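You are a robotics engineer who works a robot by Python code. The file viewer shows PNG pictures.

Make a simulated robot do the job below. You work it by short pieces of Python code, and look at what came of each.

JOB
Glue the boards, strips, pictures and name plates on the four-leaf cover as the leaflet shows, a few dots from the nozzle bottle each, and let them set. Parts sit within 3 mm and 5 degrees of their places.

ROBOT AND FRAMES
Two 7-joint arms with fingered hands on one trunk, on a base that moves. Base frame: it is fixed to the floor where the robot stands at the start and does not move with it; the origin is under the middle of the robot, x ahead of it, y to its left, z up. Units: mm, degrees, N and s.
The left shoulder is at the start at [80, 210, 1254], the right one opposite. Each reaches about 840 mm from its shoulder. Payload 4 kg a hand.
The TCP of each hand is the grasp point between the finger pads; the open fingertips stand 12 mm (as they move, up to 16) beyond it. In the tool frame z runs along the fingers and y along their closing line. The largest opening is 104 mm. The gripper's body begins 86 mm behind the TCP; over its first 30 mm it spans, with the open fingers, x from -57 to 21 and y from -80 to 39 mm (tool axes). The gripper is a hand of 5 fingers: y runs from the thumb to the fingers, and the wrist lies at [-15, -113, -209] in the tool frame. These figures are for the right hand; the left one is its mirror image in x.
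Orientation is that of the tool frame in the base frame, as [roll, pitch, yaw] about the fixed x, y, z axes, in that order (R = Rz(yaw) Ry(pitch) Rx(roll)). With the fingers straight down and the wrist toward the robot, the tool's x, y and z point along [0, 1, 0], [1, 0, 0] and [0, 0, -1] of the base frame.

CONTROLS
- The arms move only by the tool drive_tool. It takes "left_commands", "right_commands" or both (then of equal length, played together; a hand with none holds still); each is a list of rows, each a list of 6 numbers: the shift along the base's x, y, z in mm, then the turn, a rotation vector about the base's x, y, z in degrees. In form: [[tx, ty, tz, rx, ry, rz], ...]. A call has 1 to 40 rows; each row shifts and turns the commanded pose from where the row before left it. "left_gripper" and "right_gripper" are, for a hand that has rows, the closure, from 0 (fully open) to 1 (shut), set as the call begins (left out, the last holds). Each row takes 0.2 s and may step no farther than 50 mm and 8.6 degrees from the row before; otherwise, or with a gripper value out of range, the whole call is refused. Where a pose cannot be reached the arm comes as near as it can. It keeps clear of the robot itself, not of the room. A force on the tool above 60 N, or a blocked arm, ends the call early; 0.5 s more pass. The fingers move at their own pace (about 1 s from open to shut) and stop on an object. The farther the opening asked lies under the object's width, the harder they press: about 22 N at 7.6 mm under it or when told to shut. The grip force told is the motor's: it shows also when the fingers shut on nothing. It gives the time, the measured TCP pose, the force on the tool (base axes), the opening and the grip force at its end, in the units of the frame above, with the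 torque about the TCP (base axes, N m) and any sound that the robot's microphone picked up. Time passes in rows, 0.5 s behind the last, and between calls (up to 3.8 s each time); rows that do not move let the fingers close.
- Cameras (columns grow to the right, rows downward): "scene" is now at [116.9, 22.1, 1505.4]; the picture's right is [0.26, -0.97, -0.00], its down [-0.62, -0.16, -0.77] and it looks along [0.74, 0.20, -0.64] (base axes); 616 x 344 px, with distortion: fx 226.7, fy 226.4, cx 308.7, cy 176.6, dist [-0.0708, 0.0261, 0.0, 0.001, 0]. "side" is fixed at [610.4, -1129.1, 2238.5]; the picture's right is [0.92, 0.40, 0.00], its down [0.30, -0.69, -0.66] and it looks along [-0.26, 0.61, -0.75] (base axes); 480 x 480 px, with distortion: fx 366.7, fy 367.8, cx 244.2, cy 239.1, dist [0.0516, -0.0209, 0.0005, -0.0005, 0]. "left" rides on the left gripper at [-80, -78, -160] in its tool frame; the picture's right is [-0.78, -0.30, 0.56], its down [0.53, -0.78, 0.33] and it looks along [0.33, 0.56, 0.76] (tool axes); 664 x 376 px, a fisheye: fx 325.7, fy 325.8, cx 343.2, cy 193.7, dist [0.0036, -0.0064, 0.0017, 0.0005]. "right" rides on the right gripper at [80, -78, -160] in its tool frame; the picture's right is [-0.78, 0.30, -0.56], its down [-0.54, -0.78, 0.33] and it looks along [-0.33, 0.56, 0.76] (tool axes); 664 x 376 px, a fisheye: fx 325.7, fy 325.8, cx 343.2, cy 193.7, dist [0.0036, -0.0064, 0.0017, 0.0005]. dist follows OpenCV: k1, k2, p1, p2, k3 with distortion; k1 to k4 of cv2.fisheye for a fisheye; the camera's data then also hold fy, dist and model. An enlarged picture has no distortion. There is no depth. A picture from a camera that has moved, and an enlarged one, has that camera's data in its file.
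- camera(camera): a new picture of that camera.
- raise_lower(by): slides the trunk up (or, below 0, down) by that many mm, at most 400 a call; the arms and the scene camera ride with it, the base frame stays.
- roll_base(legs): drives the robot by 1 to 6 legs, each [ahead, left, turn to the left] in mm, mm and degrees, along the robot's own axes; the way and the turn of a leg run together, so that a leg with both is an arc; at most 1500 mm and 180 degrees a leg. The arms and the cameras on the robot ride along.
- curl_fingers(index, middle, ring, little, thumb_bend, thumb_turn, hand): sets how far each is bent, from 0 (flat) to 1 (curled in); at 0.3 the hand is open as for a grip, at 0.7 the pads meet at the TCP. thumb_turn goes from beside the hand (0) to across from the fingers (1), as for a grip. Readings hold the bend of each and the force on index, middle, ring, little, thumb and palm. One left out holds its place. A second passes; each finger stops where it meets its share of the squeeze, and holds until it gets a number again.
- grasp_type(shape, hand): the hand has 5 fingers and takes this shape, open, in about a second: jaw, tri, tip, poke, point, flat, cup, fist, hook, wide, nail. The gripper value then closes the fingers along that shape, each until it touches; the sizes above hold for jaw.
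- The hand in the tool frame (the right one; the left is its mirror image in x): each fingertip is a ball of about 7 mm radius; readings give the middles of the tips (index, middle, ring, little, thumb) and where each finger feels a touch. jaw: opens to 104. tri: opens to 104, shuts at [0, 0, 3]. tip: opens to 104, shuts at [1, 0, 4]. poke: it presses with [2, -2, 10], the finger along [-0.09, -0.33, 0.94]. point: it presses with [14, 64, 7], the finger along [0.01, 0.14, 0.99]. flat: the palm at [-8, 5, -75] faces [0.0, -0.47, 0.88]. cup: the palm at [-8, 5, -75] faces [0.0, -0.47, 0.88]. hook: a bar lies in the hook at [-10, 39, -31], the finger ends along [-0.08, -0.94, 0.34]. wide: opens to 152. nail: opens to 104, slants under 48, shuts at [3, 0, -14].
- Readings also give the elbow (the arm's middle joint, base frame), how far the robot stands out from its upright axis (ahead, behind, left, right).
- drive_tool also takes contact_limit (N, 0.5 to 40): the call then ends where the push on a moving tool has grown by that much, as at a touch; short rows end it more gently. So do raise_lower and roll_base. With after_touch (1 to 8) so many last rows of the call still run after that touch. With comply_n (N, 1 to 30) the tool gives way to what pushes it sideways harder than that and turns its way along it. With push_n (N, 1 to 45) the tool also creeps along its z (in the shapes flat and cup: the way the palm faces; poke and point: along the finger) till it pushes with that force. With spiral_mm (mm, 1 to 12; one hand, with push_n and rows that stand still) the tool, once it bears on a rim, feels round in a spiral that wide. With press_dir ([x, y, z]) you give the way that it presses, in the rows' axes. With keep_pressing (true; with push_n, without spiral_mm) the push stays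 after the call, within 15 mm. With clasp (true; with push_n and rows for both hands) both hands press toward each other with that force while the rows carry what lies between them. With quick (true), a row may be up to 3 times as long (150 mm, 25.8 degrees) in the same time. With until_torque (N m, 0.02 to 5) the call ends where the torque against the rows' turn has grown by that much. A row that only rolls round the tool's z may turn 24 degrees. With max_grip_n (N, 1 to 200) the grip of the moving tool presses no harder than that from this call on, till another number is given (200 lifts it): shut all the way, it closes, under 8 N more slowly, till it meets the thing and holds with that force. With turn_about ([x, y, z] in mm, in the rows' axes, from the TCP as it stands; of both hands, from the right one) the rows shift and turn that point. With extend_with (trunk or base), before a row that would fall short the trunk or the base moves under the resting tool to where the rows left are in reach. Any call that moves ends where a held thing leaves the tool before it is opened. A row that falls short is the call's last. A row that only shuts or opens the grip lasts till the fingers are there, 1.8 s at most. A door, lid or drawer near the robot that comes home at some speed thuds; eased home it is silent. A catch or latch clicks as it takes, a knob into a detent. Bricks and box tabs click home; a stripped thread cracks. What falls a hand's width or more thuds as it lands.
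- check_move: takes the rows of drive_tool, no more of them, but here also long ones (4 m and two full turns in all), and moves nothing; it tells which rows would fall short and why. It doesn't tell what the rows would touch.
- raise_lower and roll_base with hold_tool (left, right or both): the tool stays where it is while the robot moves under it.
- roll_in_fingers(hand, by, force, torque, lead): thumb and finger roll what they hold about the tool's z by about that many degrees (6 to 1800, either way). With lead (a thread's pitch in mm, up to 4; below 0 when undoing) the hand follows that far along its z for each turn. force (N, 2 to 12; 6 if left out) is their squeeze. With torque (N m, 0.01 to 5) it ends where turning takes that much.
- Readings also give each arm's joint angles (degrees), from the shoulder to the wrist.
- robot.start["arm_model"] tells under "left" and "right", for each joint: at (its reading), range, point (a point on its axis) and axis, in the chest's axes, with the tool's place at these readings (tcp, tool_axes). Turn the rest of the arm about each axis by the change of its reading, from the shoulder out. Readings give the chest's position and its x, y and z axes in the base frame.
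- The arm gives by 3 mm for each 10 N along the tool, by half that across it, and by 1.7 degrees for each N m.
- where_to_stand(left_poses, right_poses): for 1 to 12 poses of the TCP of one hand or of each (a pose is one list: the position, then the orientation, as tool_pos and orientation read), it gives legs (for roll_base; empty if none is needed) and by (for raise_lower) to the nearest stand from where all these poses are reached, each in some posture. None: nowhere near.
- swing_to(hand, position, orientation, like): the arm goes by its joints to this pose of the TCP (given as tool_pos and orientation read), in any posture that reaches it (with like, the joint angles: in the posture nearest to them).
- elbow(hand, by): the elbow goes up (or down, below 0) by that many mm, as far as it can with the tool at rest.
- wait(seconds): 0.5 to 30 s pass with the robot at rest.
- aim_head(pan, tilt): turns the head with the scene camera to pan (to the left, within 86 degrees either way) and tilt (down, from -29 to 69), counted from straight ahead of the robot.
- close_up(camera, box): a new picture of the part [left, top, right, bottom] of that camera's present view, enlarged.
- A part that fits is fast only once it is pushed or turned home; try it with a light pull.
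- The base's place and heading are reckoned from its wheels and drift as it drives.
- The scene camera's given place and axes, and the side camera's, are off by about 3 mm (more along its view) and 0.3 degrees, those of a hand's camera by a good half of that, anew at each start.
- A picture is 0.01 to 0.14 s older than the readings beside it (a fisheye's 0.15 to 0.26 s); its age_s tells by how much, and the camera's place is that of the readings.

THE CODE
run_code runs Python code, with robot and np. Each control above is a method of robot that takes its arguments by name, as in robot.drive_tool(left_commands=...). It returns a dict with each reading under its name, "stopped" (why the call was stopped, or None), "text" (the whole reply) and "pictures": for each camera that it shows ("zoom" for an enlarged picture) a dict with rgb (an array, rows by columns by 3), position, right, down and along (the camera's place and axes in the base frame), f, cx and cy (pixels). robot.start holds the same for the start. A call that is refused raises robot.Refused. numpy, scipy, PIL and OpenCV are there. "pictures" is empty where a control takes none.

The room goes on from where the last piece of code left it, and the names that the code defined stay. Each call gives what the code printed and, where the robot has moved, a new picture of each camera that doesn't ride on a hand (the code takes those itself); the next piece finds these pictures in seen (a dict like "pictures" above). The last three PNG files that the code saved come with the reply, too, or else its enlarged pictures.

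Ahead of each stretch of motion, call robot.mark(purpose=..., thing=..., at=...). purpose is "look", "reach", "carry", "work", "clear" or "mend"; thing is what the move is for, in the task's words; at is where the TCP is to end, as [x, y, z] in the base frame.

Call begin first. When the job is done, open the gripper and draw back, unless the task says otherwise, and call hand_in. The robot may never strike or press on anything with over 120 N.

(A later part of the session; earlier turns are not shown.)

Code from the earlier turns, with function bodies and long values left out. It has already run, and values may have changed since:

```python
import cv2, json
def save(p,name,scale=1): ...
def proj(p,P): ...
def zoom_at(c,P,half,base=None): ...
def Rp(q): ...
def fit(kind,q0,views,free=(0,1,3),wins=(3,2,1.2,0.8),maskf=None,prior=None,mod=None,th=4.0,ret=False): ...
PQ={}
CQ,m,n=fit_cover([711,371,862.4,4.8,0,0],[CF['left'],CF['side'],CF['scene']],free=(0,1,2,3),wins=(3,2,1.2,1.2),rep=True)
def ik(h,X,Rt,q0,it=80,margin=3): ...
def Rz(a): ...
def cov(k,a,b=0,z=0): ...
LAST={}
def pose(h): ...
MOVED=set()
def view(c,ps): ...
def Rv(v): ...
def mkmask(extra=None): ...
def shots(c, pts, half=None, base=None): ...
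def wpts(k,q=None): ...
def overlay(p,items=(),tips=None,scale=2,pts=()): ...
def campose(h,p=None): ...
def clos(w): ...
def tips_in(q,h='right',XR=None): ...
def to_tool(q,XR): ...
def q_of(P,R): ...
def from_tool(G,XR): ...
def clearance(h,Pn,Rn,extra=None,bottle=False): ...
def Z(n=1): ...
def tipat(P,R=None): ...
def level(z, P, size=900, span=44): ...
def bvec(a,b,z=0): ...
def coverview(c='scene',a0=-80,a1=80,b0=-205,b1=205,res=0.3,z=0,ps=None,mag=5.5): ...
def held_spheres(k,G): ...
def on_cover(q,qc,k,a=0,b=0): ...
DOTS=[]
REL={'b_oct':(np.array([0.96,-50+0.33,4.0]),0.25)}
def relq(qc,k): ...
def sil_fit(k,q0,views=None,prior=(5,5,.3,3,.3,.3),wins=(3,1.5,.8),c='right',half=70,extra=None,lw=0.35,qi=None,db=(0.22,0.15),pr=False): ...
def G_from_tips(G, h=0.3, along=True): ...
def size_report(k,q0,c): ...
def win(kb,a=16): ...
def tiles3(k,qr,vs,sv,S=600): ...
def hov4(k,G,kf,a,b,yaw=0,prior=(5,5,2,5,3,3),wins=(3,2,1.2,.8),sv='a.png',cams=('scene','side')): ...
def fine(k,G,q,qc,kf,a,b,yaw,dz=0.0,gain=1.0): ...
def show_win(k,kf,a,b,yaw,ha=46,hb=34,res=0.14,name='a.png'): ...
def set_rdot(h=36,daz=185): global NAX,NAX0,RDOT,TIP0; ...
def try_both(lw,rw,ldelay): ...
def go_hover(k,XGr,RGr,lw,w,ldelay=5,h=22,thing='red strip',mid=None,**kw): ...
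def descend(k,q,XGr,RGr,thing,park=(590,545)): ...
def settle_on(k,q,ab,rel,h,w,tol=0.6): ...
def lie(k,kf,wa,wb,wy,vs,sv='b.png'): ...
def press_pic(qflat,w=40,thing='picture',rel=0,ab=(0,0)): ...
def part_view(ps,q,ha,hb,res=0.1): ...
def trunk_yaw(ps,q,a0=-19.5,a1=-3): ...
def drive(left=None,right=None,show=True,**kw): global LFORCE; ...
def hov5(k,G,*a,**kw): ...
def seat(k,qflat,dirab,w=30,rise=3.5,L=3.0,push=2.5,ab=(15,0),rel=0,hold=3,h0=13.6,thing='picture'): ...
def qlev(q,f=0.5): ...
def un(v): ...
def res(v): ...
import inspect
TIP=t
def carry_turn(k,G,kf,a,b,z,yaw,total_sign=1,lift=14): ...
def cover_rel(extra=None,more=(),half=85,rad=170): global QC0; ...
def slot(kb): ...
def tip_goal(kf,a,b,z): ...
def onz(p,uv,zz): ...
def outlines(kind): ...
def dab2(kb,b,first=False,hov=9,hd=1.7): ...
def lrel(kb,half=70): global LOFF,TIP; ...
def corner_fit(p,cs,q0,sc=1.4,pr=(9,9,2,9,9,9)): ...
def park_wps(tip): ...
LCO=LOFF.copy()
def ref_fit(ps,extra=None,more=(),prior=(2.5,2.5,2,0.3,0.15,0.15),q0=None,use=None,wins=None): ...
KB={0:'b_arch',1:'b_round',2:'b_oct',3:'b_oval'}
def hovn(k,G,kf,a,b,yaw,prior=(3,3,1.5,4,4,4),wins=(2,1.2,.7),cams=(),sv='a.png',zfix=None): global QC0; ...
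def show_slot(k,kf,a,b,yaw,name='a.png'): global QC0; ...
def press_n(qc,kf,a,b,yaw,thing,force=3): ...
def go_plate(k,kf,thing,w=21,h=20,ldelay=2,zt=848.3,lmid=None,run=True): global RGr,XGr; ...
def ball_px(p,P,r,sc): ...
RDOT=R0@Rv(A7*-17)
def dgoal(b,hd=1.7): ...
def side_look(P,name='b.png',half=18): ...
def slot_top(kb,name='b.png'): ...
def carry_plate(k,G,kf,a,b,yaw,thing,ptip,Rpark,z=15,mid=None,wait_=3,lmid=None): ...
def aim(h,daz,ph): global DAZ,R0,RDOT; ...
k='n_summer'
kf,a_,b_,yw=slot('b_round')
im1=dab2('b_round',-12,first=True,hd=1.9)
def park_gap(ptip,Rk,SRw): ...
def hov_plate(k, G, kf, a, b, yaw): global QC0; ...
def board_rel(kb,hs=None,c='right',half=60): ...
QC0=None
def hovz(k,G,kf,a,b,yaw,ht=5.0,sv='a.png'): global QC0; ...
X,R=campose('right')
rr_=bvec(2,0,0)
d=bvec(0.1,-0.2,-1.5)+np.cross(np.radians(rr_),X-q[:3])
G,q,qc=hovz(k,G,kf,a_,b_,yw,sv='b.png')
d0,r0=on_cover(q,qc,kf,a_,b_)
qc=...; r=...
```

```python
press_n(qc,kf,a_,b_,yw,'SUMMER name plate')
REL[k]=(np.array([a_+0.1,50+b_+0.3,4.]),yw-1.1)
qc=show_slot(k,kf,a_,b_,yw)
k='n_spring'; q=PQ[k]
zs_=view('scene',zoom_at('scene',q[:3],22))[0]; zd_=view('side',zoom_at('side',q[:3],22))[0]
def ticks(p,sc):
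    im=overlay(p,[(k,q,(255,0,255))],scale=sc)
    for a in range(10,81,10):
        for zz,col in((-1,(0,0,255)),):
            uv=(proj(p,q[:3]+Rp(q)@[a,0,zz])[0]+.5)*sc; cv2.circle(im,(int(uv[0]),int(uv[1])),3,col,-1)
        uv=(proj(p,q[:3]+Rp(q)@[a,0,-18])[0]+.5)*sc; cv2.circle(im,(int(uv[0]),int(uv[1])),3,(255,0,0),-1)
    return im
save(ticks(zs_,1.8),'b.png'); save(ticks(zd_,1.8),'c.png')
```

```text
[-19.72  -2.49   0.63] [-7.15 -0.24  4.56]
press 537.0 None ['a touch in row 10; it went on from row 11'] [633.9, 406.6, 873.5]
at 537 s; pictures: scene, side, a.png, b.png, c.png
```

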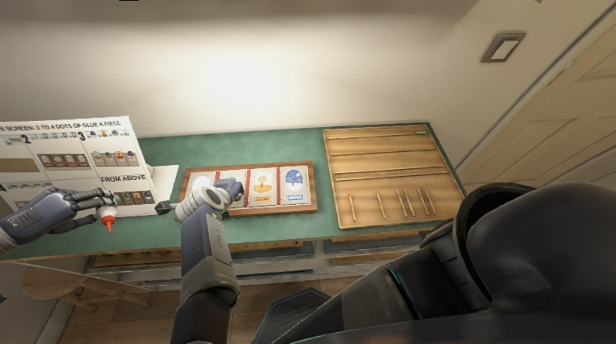

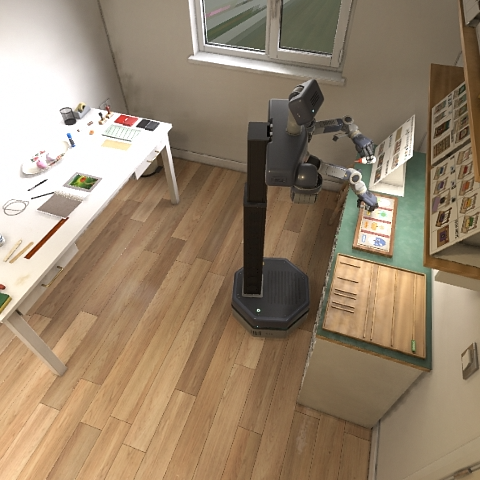

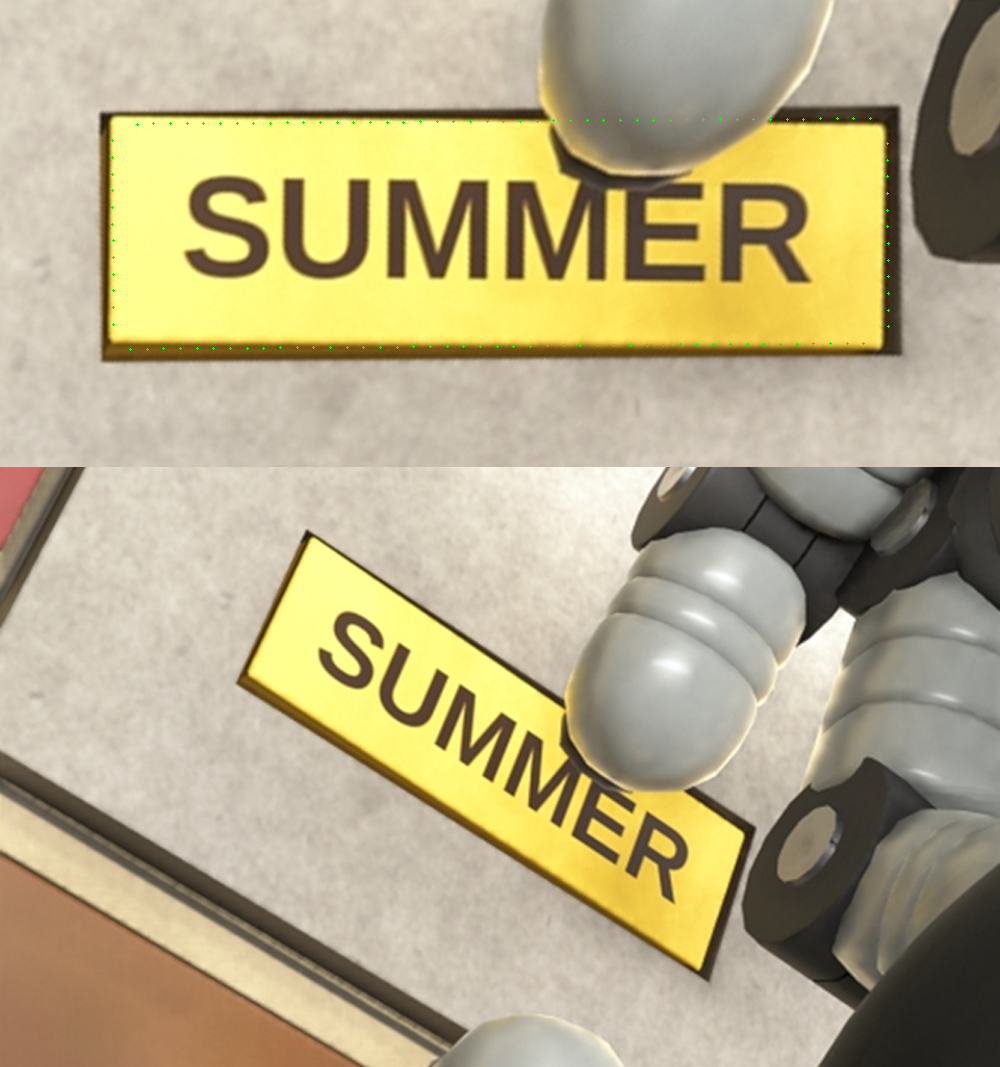

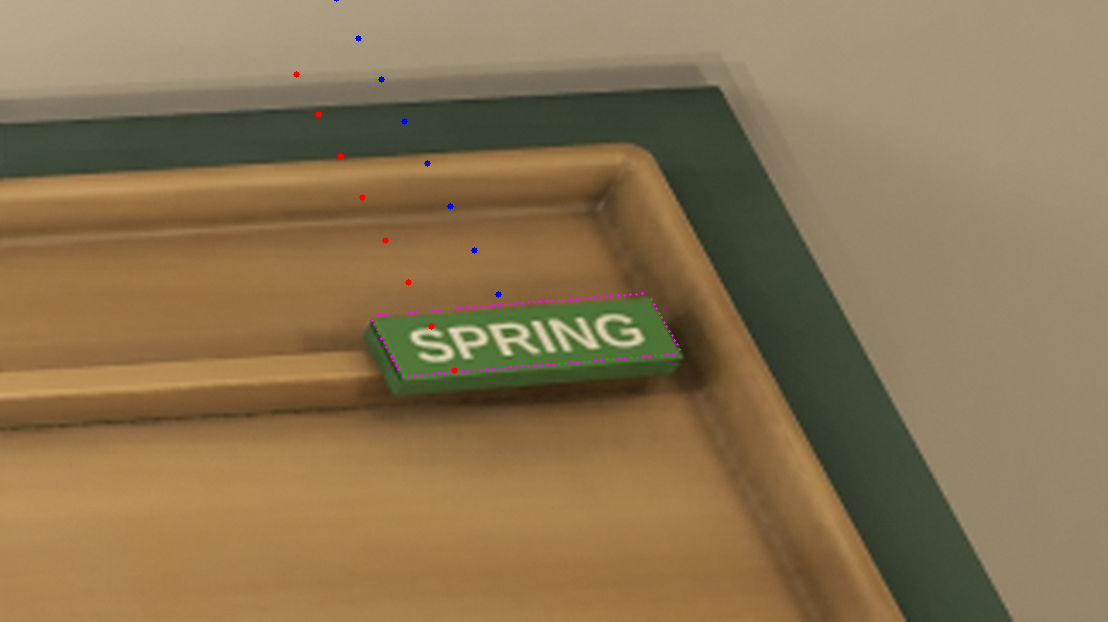

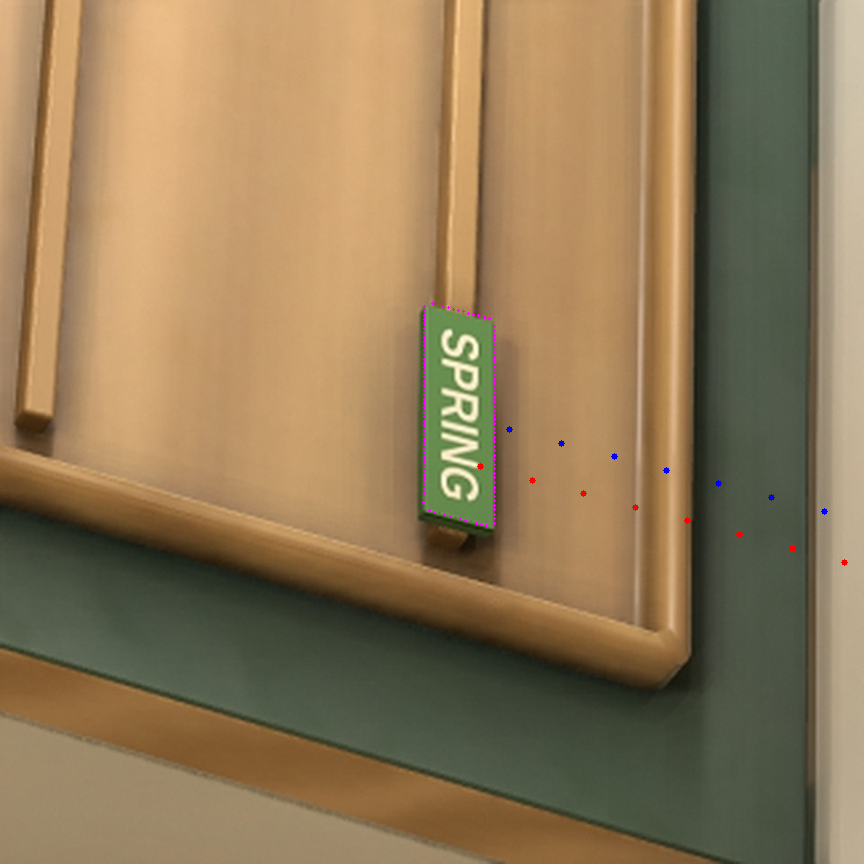

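```python
kf,a_,b_,yw=slot('b_arch')
Rb=np.array(LAST['chest axes']).T; c=np.array(LAST['chest position']); q_now=np.array([62,37,-84,82,108,-58,-168.])
for h_,daz,ph in((33,140,-18),(33,145,-20),(33,150,-18),(33,155,-16),(33,135,-24)):
    aim(h_,daz,ph); out=[]
    for b__ in (-15,12):
        Xn=cov(0,-48,b__,1.7)-RDOT@TIP; qq_,e=ik('left',Rb.T@(Xn-c),Rb.T@RDOT,q_now,it=60,margin=-10); out.append(qq_.round())
    print('   ',*out,clearance('left',[Xn],[RDOT]))
aim(33,150,-18)
go_plate(k,kf,'SPRING name plate',ldelay=4,run=False)
```

```text
theta 25.4 beta 38.2 [ 11.06 -12.27   6.16]
[-0.66  0.18 -0.73] 164.7952047433986 [ 2.17 -1.64  1.7 ]
    [  70.   37.  -83.   81.  106.  -56. -166.] [  69.   39.  -81.   78.  109.  -59. -168.] {}
theta 25.4 beta 38.2 [ 12.6  -11.52  -0.71]
[-0.69  0.1  -0.71] 172.116231691221 [ 2.36 -1.35  1.7 ]
    [  72.   36.  -85.   84.  103.  -51. -160.] [  72.   38.  -82.   81.  106.  -54. -163.] {}
theta 25.4 beta 38.2 [ 15.06 -11.53  -1.35]
[-0.68  0.06 -0.73] 174.79520474339864 [ 2.42 -1.23  1.7 ]
    [  76.   33.  -88.   88.   98.  -46. -158.] [  76.   35.  -85.   85.  102.  -49. -161.] {}
theta 25.4 beta 38.2 [14.41 -9.16 -0.71]
[-0.68  0.03 -0.74] 177.3758897879102 [ 2.48 -1.12  1.7 ]
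    [  80.   31.  -92.   91.   92.  -41. -155.] [  79.   33.  -88.   88.   97.  -44. -158.] {}
theta 25.4 beta 38.2 [ 11.73  -9.82 -24.93]
[-0.71  0.17 -0.69] 166.46401301854894 [ 2.22 -1.57  1.7 ]
    [  64.   41.  -80.   76.  111.  -60. -164.] [  64.   43.  -78.   72.  114.  -64. -166.] {}
theta 25.4 beta 38.2 [ 16.81 -15.37   7.24]
[-0.68  0.06 -0.73] 174.79520474339864 [ 2.42 -1.23  1.7 ]
13 {'cover': (6, 10, 19), 'leaflet': (27, 3, 24)}
21 {'bench': (14, 19, 1), 'cover': (16, 0, 1), 'tray': (-3, 19, 1), 'wall': (3, 19, 4)}
Traceback (most recent call last):
  File "code244", line 9, in <module>
    go_plate(k,kf,'SPRING name plate',ldelay=4,run=False)
    ~~~~~~~~^^^^^^^^^^^^^^^^^^^^^^^^^^^^^^^^^^^^^^^^^^^^^
  File "code220", line 10, in go_plate
    if not(ok and c.startswith('every')): raise RuntimeError(c[:700])
                                          ^^^^^^^^^^^^^^^^^^^^^^^^^^^
RuntimeError: every row is in reach
left fingertips at the last pose, as now bent (base frame): [[699.0, 470.0, 916.0], [704.0, 468.0, 932.0], [643.0, 486.0, 971.0], [641.0, 487.0, 985.0], [699.0, 517.0, 930.0]]
right fingertips at the last pose, as now bent (base frame): [[977.0, -263.0, 880.0], [956.0, -278.0, 913.0], [955.0, -294.0, 922.0], [955.0, -305.0, 928.0], [941.0, -268.0, 881.0]]
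at 537 s; pictures: scene, side
```

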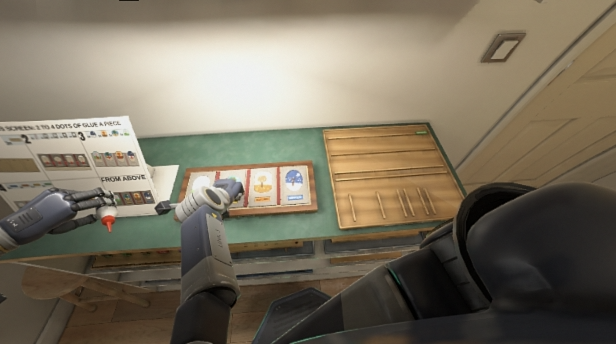

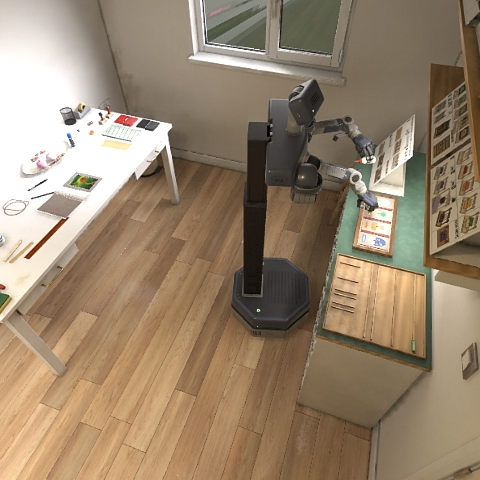

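```python
exec(inspect.getsource(go_plate).replace("c.get('wall',(99,))[0]>10","c.get('wall',(99,))[0]>=2").replace("RGr@[3,-0.7,0]","RGr@[3,-0.7,0]-[1.5,0,0]"))
aim(33,149,-16)
r=go_plate(k,kf,'SPRING name plate',ldelay=4,w=20)
q2,e,n=sil_fit(k,q,db=(-.1,.05),prior=(5,5,1,3,.3,.3),lw=.2,pr=True); print(q2,e,n); print(tips_in(q2)[[0,2]],campose('right')[0])
zr=view('right',zoom_at('right',q[:3]+[0,0,8],80))[0]; save(overlay(zr,[(k,q2,(255,0,255))],scale=1.4),'a.png')
side_look(q2[:3]+[0,0,12],half=18)
L,qb2,z,P,en=lrel('b_arch'); print(TIP,L,LCO,en); save(overlay(z,[('b_arch',qb2,(255,0,255))],scale=1.2),'c.png')
```

```text
theta 25.4 beta 38.2 [13.92 -9.91 -6.67]
[-0.67  0.1  -0.74] 171.37588978791018 [ 2.35 -1.38  1.7 ]
13 {'cover': (6, 10, 19), 'leaflet': (29, 3, 24)}
21 {'bench': (14, 19, 1), 'cover': (16, 0, 1), 'tray': (-3, 19, 1), 'wall': (5, 19, 4)}
t=542.6 stop=None
 l [697.2, 486.7, 927.9] [-151.9, -71.3, -26.2] F[0.4, 0.1, -1.4] w=32.3 gf=7.1 ff=[2.9, 3.5, 0.0, 0.0, 6.1, 0.0] q=[76, 36, -90, 89, 100, -45, -158]
 r [957.2, -271.7, 867.4] [179.9, -0.4, 96.6] F[-0.2, 0.7, -0.3] w=20.4 gf=0.1 ff=[0.0, 0.0, 0.1, 0.0, 0.1, 0.0] q=[39, 70, 79, 26, -36, -57, -66]
 left_mean force: [0.1, -0.03, -0.82] | left_touch: [[-8.1, 16.7, 2.9], [8.8, 15.2, 4.7], -, -, [-0.1, -21.6, 2.1]] | right_mean force: [0.01, 0.09, -0.18] | left joints allow a turn about the tool's z of: [210.0, -70.0] | right joints allow a turn about the tool's z of: [90.0, -10.0]
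bias -0.04991678526598705 n [np.int64(60), np.int64(39), np.int64(22), np.int64(9)] sd [0.13 0.09 0.25 0.1  0.12 0.11 0.02]
[ 959.59 -265.75  859.06    6.46   -0.04   -0.05] 0.035 130
[[ 17.08   0.4   22.13]
 [-19.12  -1.51  23.2 ]] [ 958.75 -268.75  867.31]
[-67.76  -1.13 -28.5 ] [  3.28 -14.45  10.56] [-0.75  0.09 -1.27 -0.   -0.07  0.12] (0.01, 125)
at 543 s; pictures: scene, side, a.png, b.png, c.png
```

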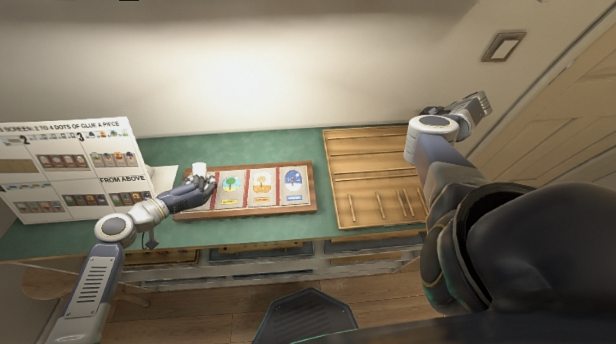

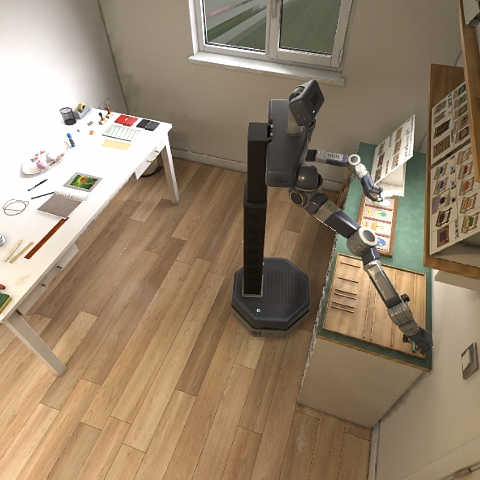

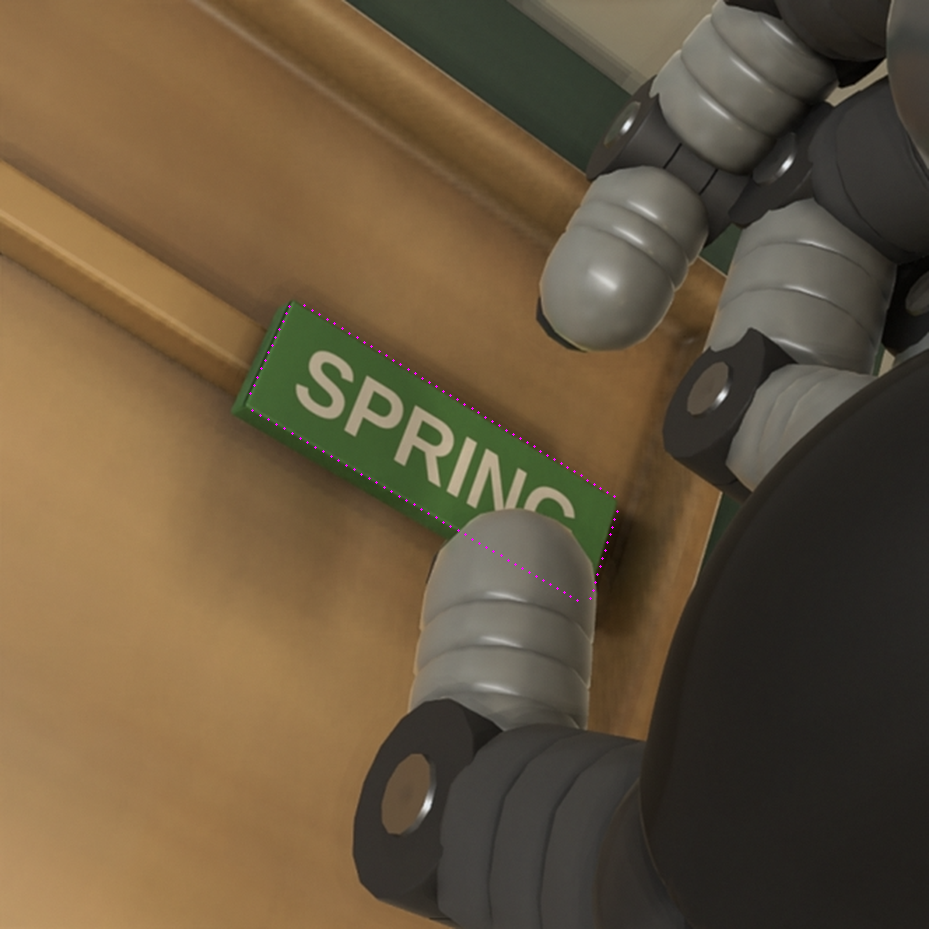

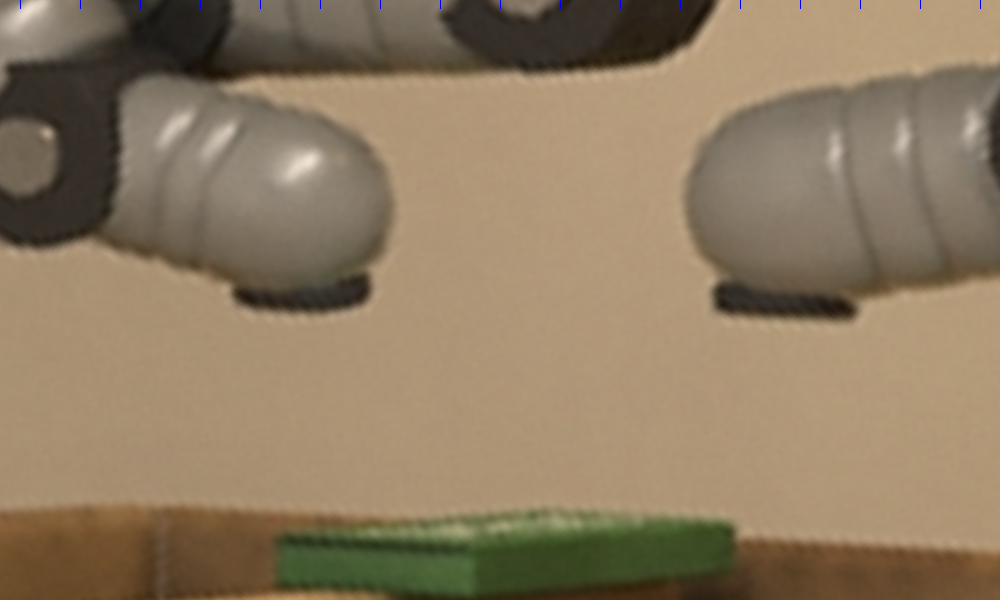

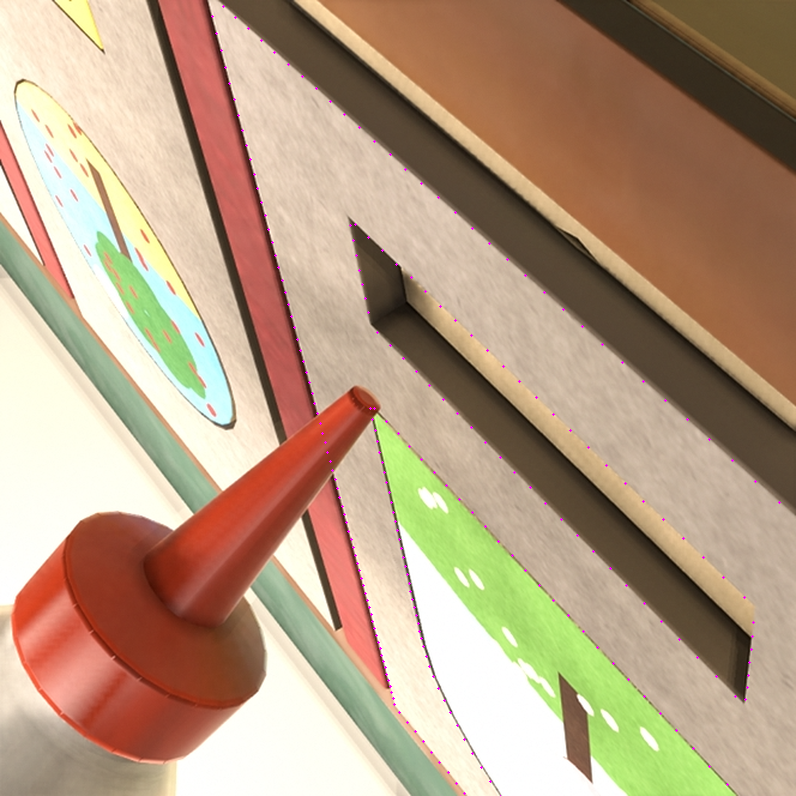

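```python
d=Rp(q2)@np.array([3.2,-0.7,0]); rr=np.array([np.r_[d*.4+[0,0,-5],0,0,0],np.r_[d*.4+[0,0,-5],0,0,0],np.r_[d*.2+[0,0,-4.5],0,0,0],[0,0,-3,0,0,0],[0,0,-1.9,0,0,0],[0,0,-1.0,0,0,0]])
robot.mark(purpose='reach',thing='SPRING name plate',at=[float(v) for v in pose('right')[0]+rr[:,:3].sum(0)])
r=drive(right=np.vstack([rr,Z(2)]),show=False); print(r['right_tool_pos'],r['right_mean force'],r['right_finger forces'])
side_look(q2[:3]+[0,0,3],half=18)
robot.mark(purpose='work',thing='glue dots for the SPRING name plate',at=[float(v) for v in tipat(tip_goal(kf,a_,b_+13,1.7))])
exec(inspect.getsource(dab2).replace("-2.2*dr-0.8*","-1.4*dr-0.8*"))
im1=dab2('b_arch',-12,first=True,hd=1.9)
save(im1,'a.png',1.5); save(slot_top('b_arch'),'c.png')
```

```text
[959.8, -267.1, 845.8] [0.11, -0.19, -0.03] [0.0, 0.1, 0.0, 0.1, 0.0, 0.0]
Traceback (most recent call last):
  File "code246", line 6, in <module>
    exec(inspect.getsource(dab2).replace("-2.2*dr-0.8*","-1.4*dr-0.8*"))
         ~~~~~~~~~~~~~~~~~^^^^^^
OSError: could not get source code
at 544 s; pictures: scene, side, b.png
```

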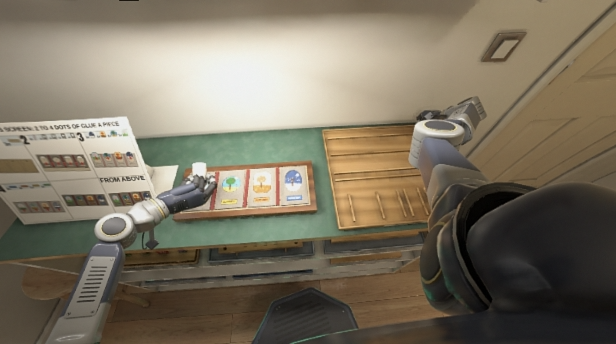

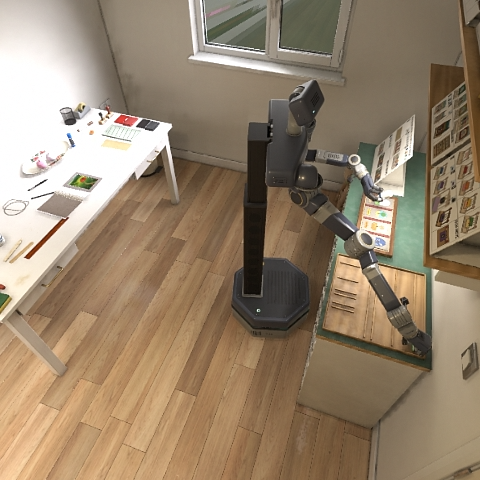

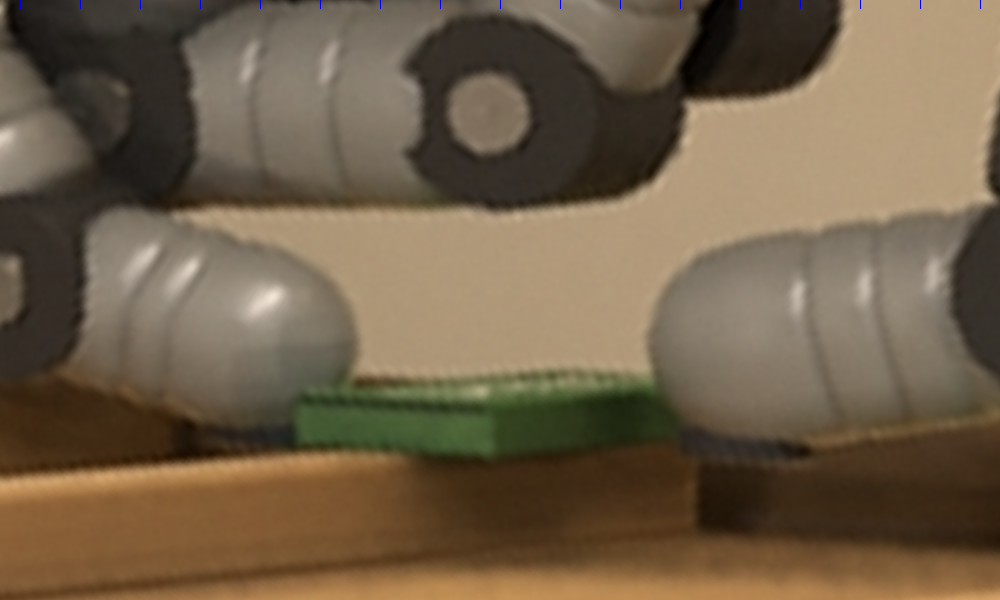

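```python
def dab3(kb,b,first=False,hov=9,hd=1.9,a=1.1):
    goal=np.array([a,b,hd]); L,qb2,z,P,en=lrel(kb); Rb=Rp(relq(CQ,kb))
    if not first:
        d=Rb@(np.r_[goal[:2],hov]-L); rows=np.array([[0,0,d[2]*.7,0,0,0],[d[0]*.3,d[1]*.3,d[2]*.3+1,0,0,0],[d[0]*.7,d[1]*.7,-1,0,0,0]])
        drive(left=np.vstack([rows,Z(2)]),show=False); L,qb2,z,P,en=lrel(kb)
    if en[0]>0.1 or en[1]<60: raise RuntimeError('bad fit %s'%(en,))
    d=Rb@(goal-L); r=drive(left=np.vstack([np.r_[d[0],d[1],d[2]*.5,0,0,0],np.r_[0,0,d[2]*.3,0,0,0],np.r_[0,0,d[2]*.2,0,0,0],Z(3)]),show=False); L0=L
    L,qb2,z,P,en=lrel(kb); print('dab',kb,b,'from',L0,'to',L,'goal',goal,en,'t=%.1f'%r['clock'],r['left_mean force']); DOTS.append((kb,-48,b,r['clock'],None))
    return level(z,P).astype(np.uint8)[150:480,150:750]
im1=dab3('b_arch',-13.5,first=True)
save(im1,'a.png',1.5); save(slot_top('b_arch'),'c.png')
```

```text
dab b_arch -13.5 from [  4.02 -13.62   9.73] to [  0.47 -14.01   3.1 ] goal [  1.1 -13.5   1.9] (0.02, 106) t=545.5 [0.05, 0.34, -0.6]
at 546 s; pictures: scene, side, a.png, c.png
```

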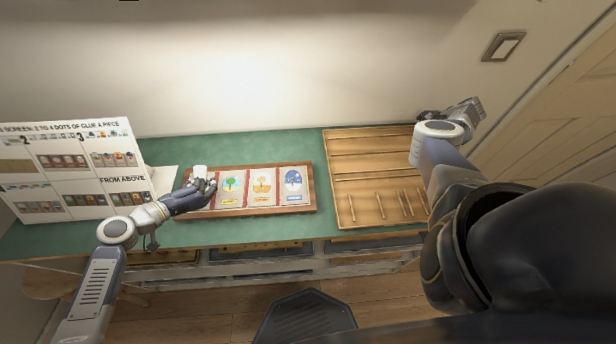

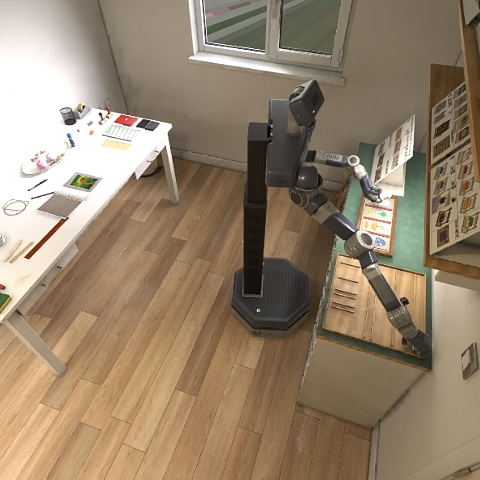

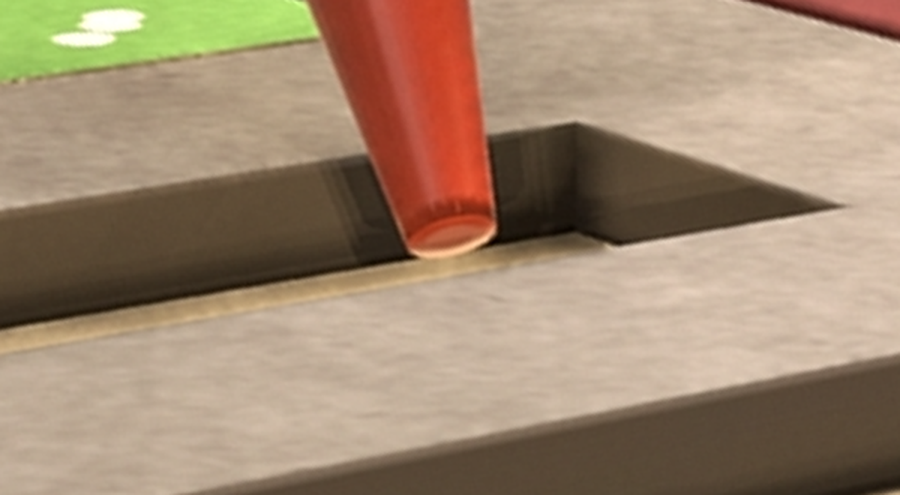

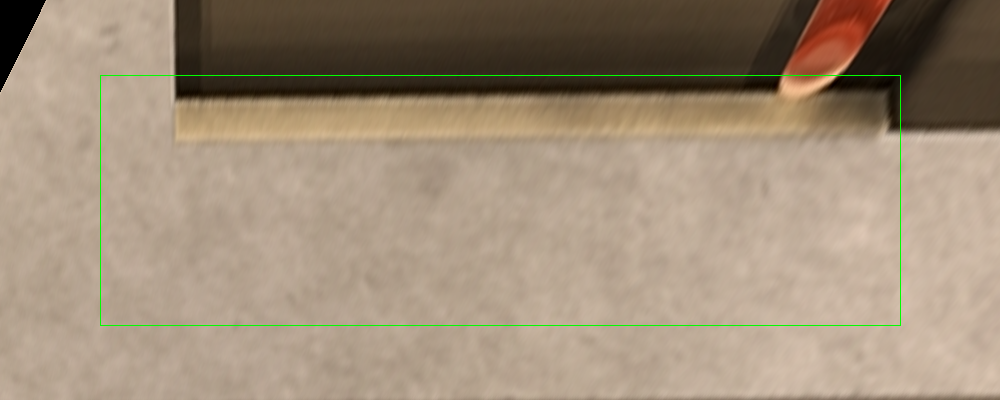

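```python
r=drive(left=np.vstack([np.r_[bvec(0.6,0,-1.5),0,0,0],Z(3)]),show=False); L,qb2,z,P,en=lrel('b_arch'); print(L,r['left_mean force'],r['clock'])
save(level(z,P).astype(np.uint8)[150:480,150:750],'a.png',1.5)
o=150+b_; save(np.vstack([coverview(c_,a_-14,a_+14,o-32,o+32,0.08,0.5) for c_ in('scene','side')]),'b.png')
```

```text
[  0.47 -14.12   2.14] [-0.19, 0.2, -0.84] 546.4
at 546 s; pictures: scene, side, a.png, b.png
```

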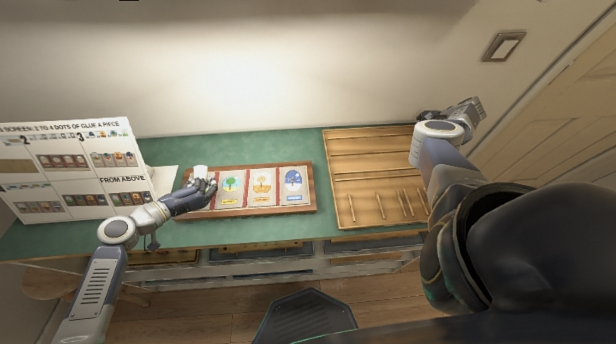

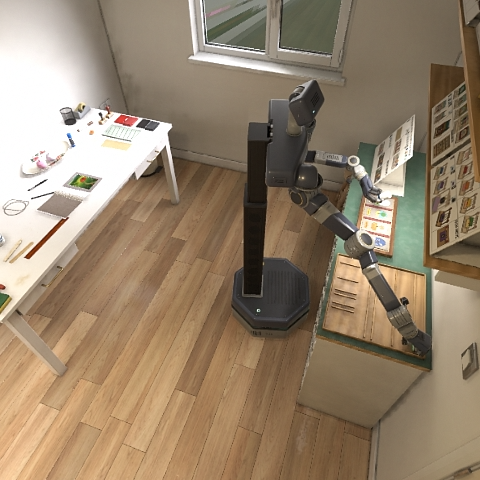

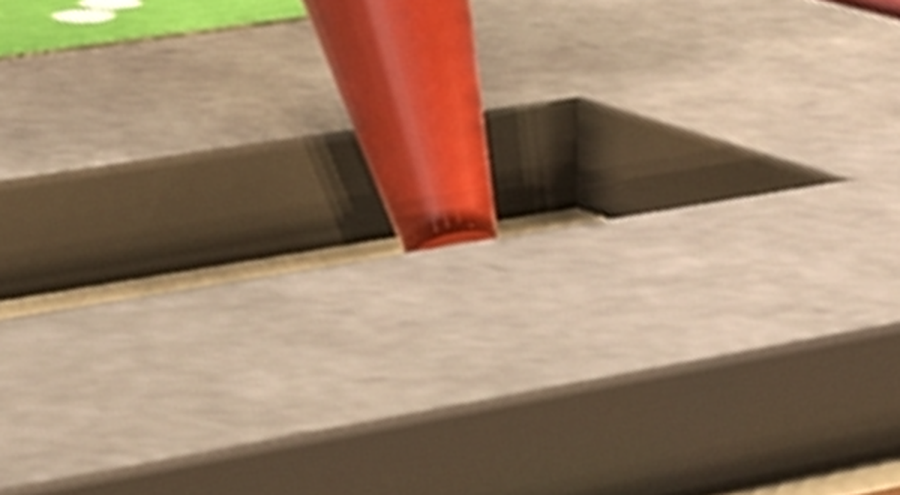

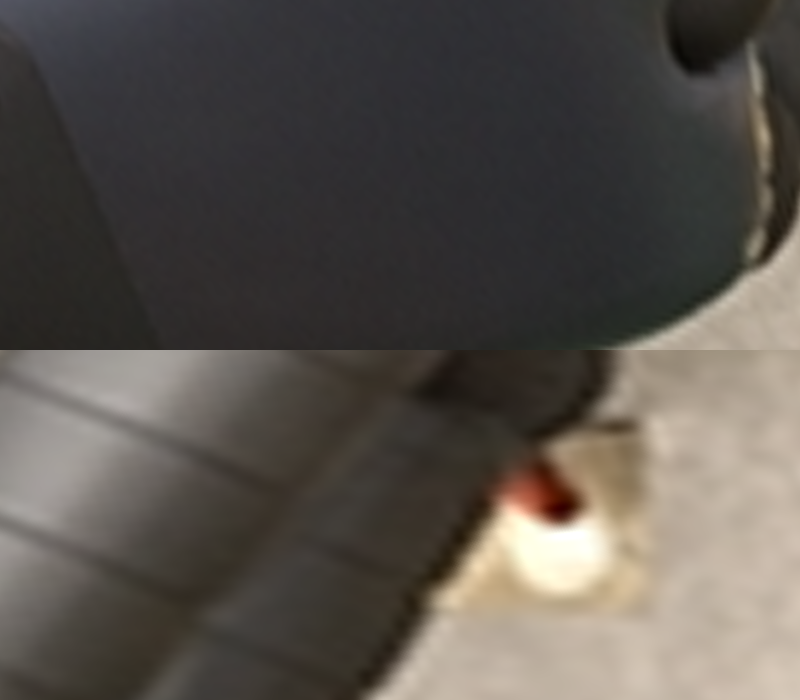

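```python
sv_=lambda:coverview('side',a_-14,a_+14,o-32,o+32,0.08,0.5)
im2=dab3('b_arch',-1.3,hd=1.5,a=1.6); s2=sv_(); im3=dab3('b_arch',11.2,hd=1.5,a=1.6); s3=sv_()
save(np.hstack([im2,im3]),'a.png',1.2); save(np.vstack([s2,s3]),'b.png')
```

```text
dab b_arch -1.3 from [ 4.15 -1.26  8.8 ] to [ 0.91 -1.34  1.91] goal [ 1.6 -1.3  1.5] (0.03, 98) t=548.8 [0.11, 0.02, -0.58]
dab b_arch 11.2 from [ 1.34 11.22  7.72] to [ 2.04 11.18  1.66] goal [ 1.6 11.2  1.5] (0.02, 137) t=551.2 [0.36, 0.15, -1.21]
at 551 s; pictures: scene, side, a.png, b.png
```

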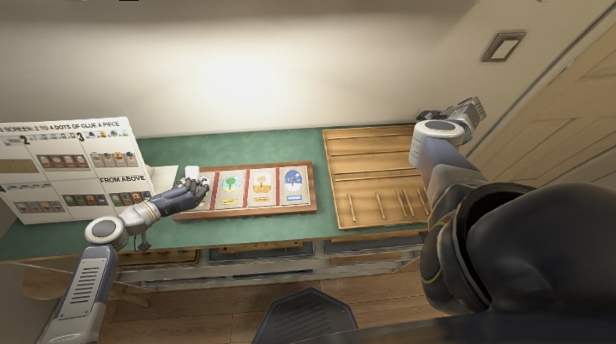

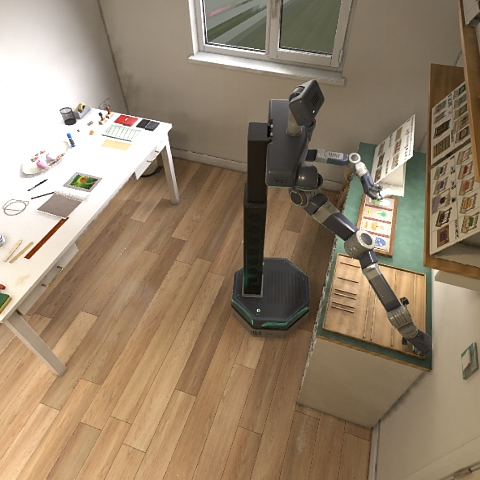

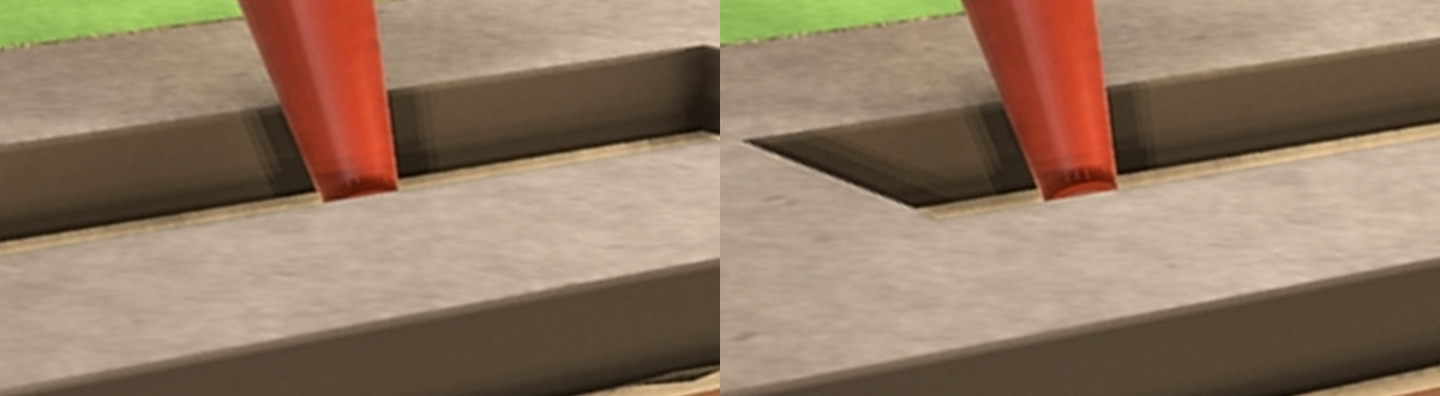

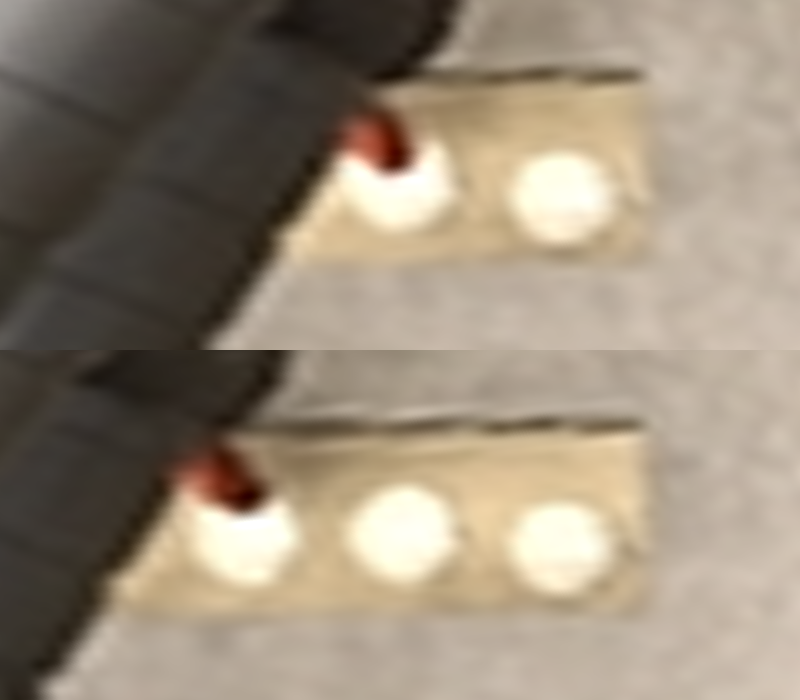

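```python
robot.mark(purpose='reach',thing='SPRING name plate',at=[float(v) for v in pose('right')[0]])
r=drive(right=np.vstack([[0,0,0.6,0,0,0],Z(4)]),right_gripper=1.0,max_grip_n=5); print(LAST['right_fingertips']); MOVED.add(k)
side_look(q2[:3]+[0,0,3],half=18)
XR=campose('right'); q4,e,n=sil_fit(k,q2+[0,-1,-2,0,0,0],db=(-.1,.05),prior=(3,3,1,3,2,2),lw=.2,pr=True,wins=(3,1.5,.7)); print(q4,e,n); print(tips_in(q4)[[0,2]])
zr=view('right',zoom_at('right',q[:3]+[0,0,3],70))[0]; save(overlay(zr,[(k,q4,(255,0,255))],scale=1.4),'a.png')
```

```text
t=553.2 stop=None
 l [692.1, 510.7, 918.3] [-152.0, -71.3, -26.0] F[0.0, -0.3, 0.0] w=32.3 gf=7.1 ff=[2.8, 3.5, 0.0, 0.1, 6.2, 0.0] q=[76, 36, -87, 85, 103, -49, -163]
 r [960.8, -268.3, 846.7] [179.8, -0.4, 96.6] F[-1.0, 0.2, 0.6] w=8.7 gf=5.0 ff=[3.8, 0.0, 0.0, 0.0, 4.7, 0.0] q=[41, 68, 78, 20, -36, -53, -65]
 left_mean force: [0.33, -0.09, -1.28] | left_touch: [[-7.7, 16.5, 2.5], [8.6, 16.2, 4.1], -, -, [0.1, -21.5, 1.7]] | right_mean force: [-0.56, -0.26, 1.27] | right_touch: [[3.4, 4.9, -11.1], -, -, -, [2.6, -7.8, -9.2]] | right joints allow a turn about the tool's z of: [80.0, -10.0]
[[3.9, 9.4, -14.8], [-9.3, -4.0, -55.6], [-24.9, -5.9, -62.6], [-35.9, -6.0, -68.8], [3.3, -13.8, -14.6]]
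bias -0.05519983239279249 n [np.int64(35), np.int64(19), np.int64(21), np.int64(0)] sd [0.2  0.14 0.36 0.36 0.75 0.73 0.02]
[ 958.66 -266.5   857.91   11.05   -1.8    -0.71] 0.099 75
[[ 10.93   1.57   4.03]
 [-12.24   2.73   4.48]]
at 553 s; pictures: scene, side, b.png, a.png
```

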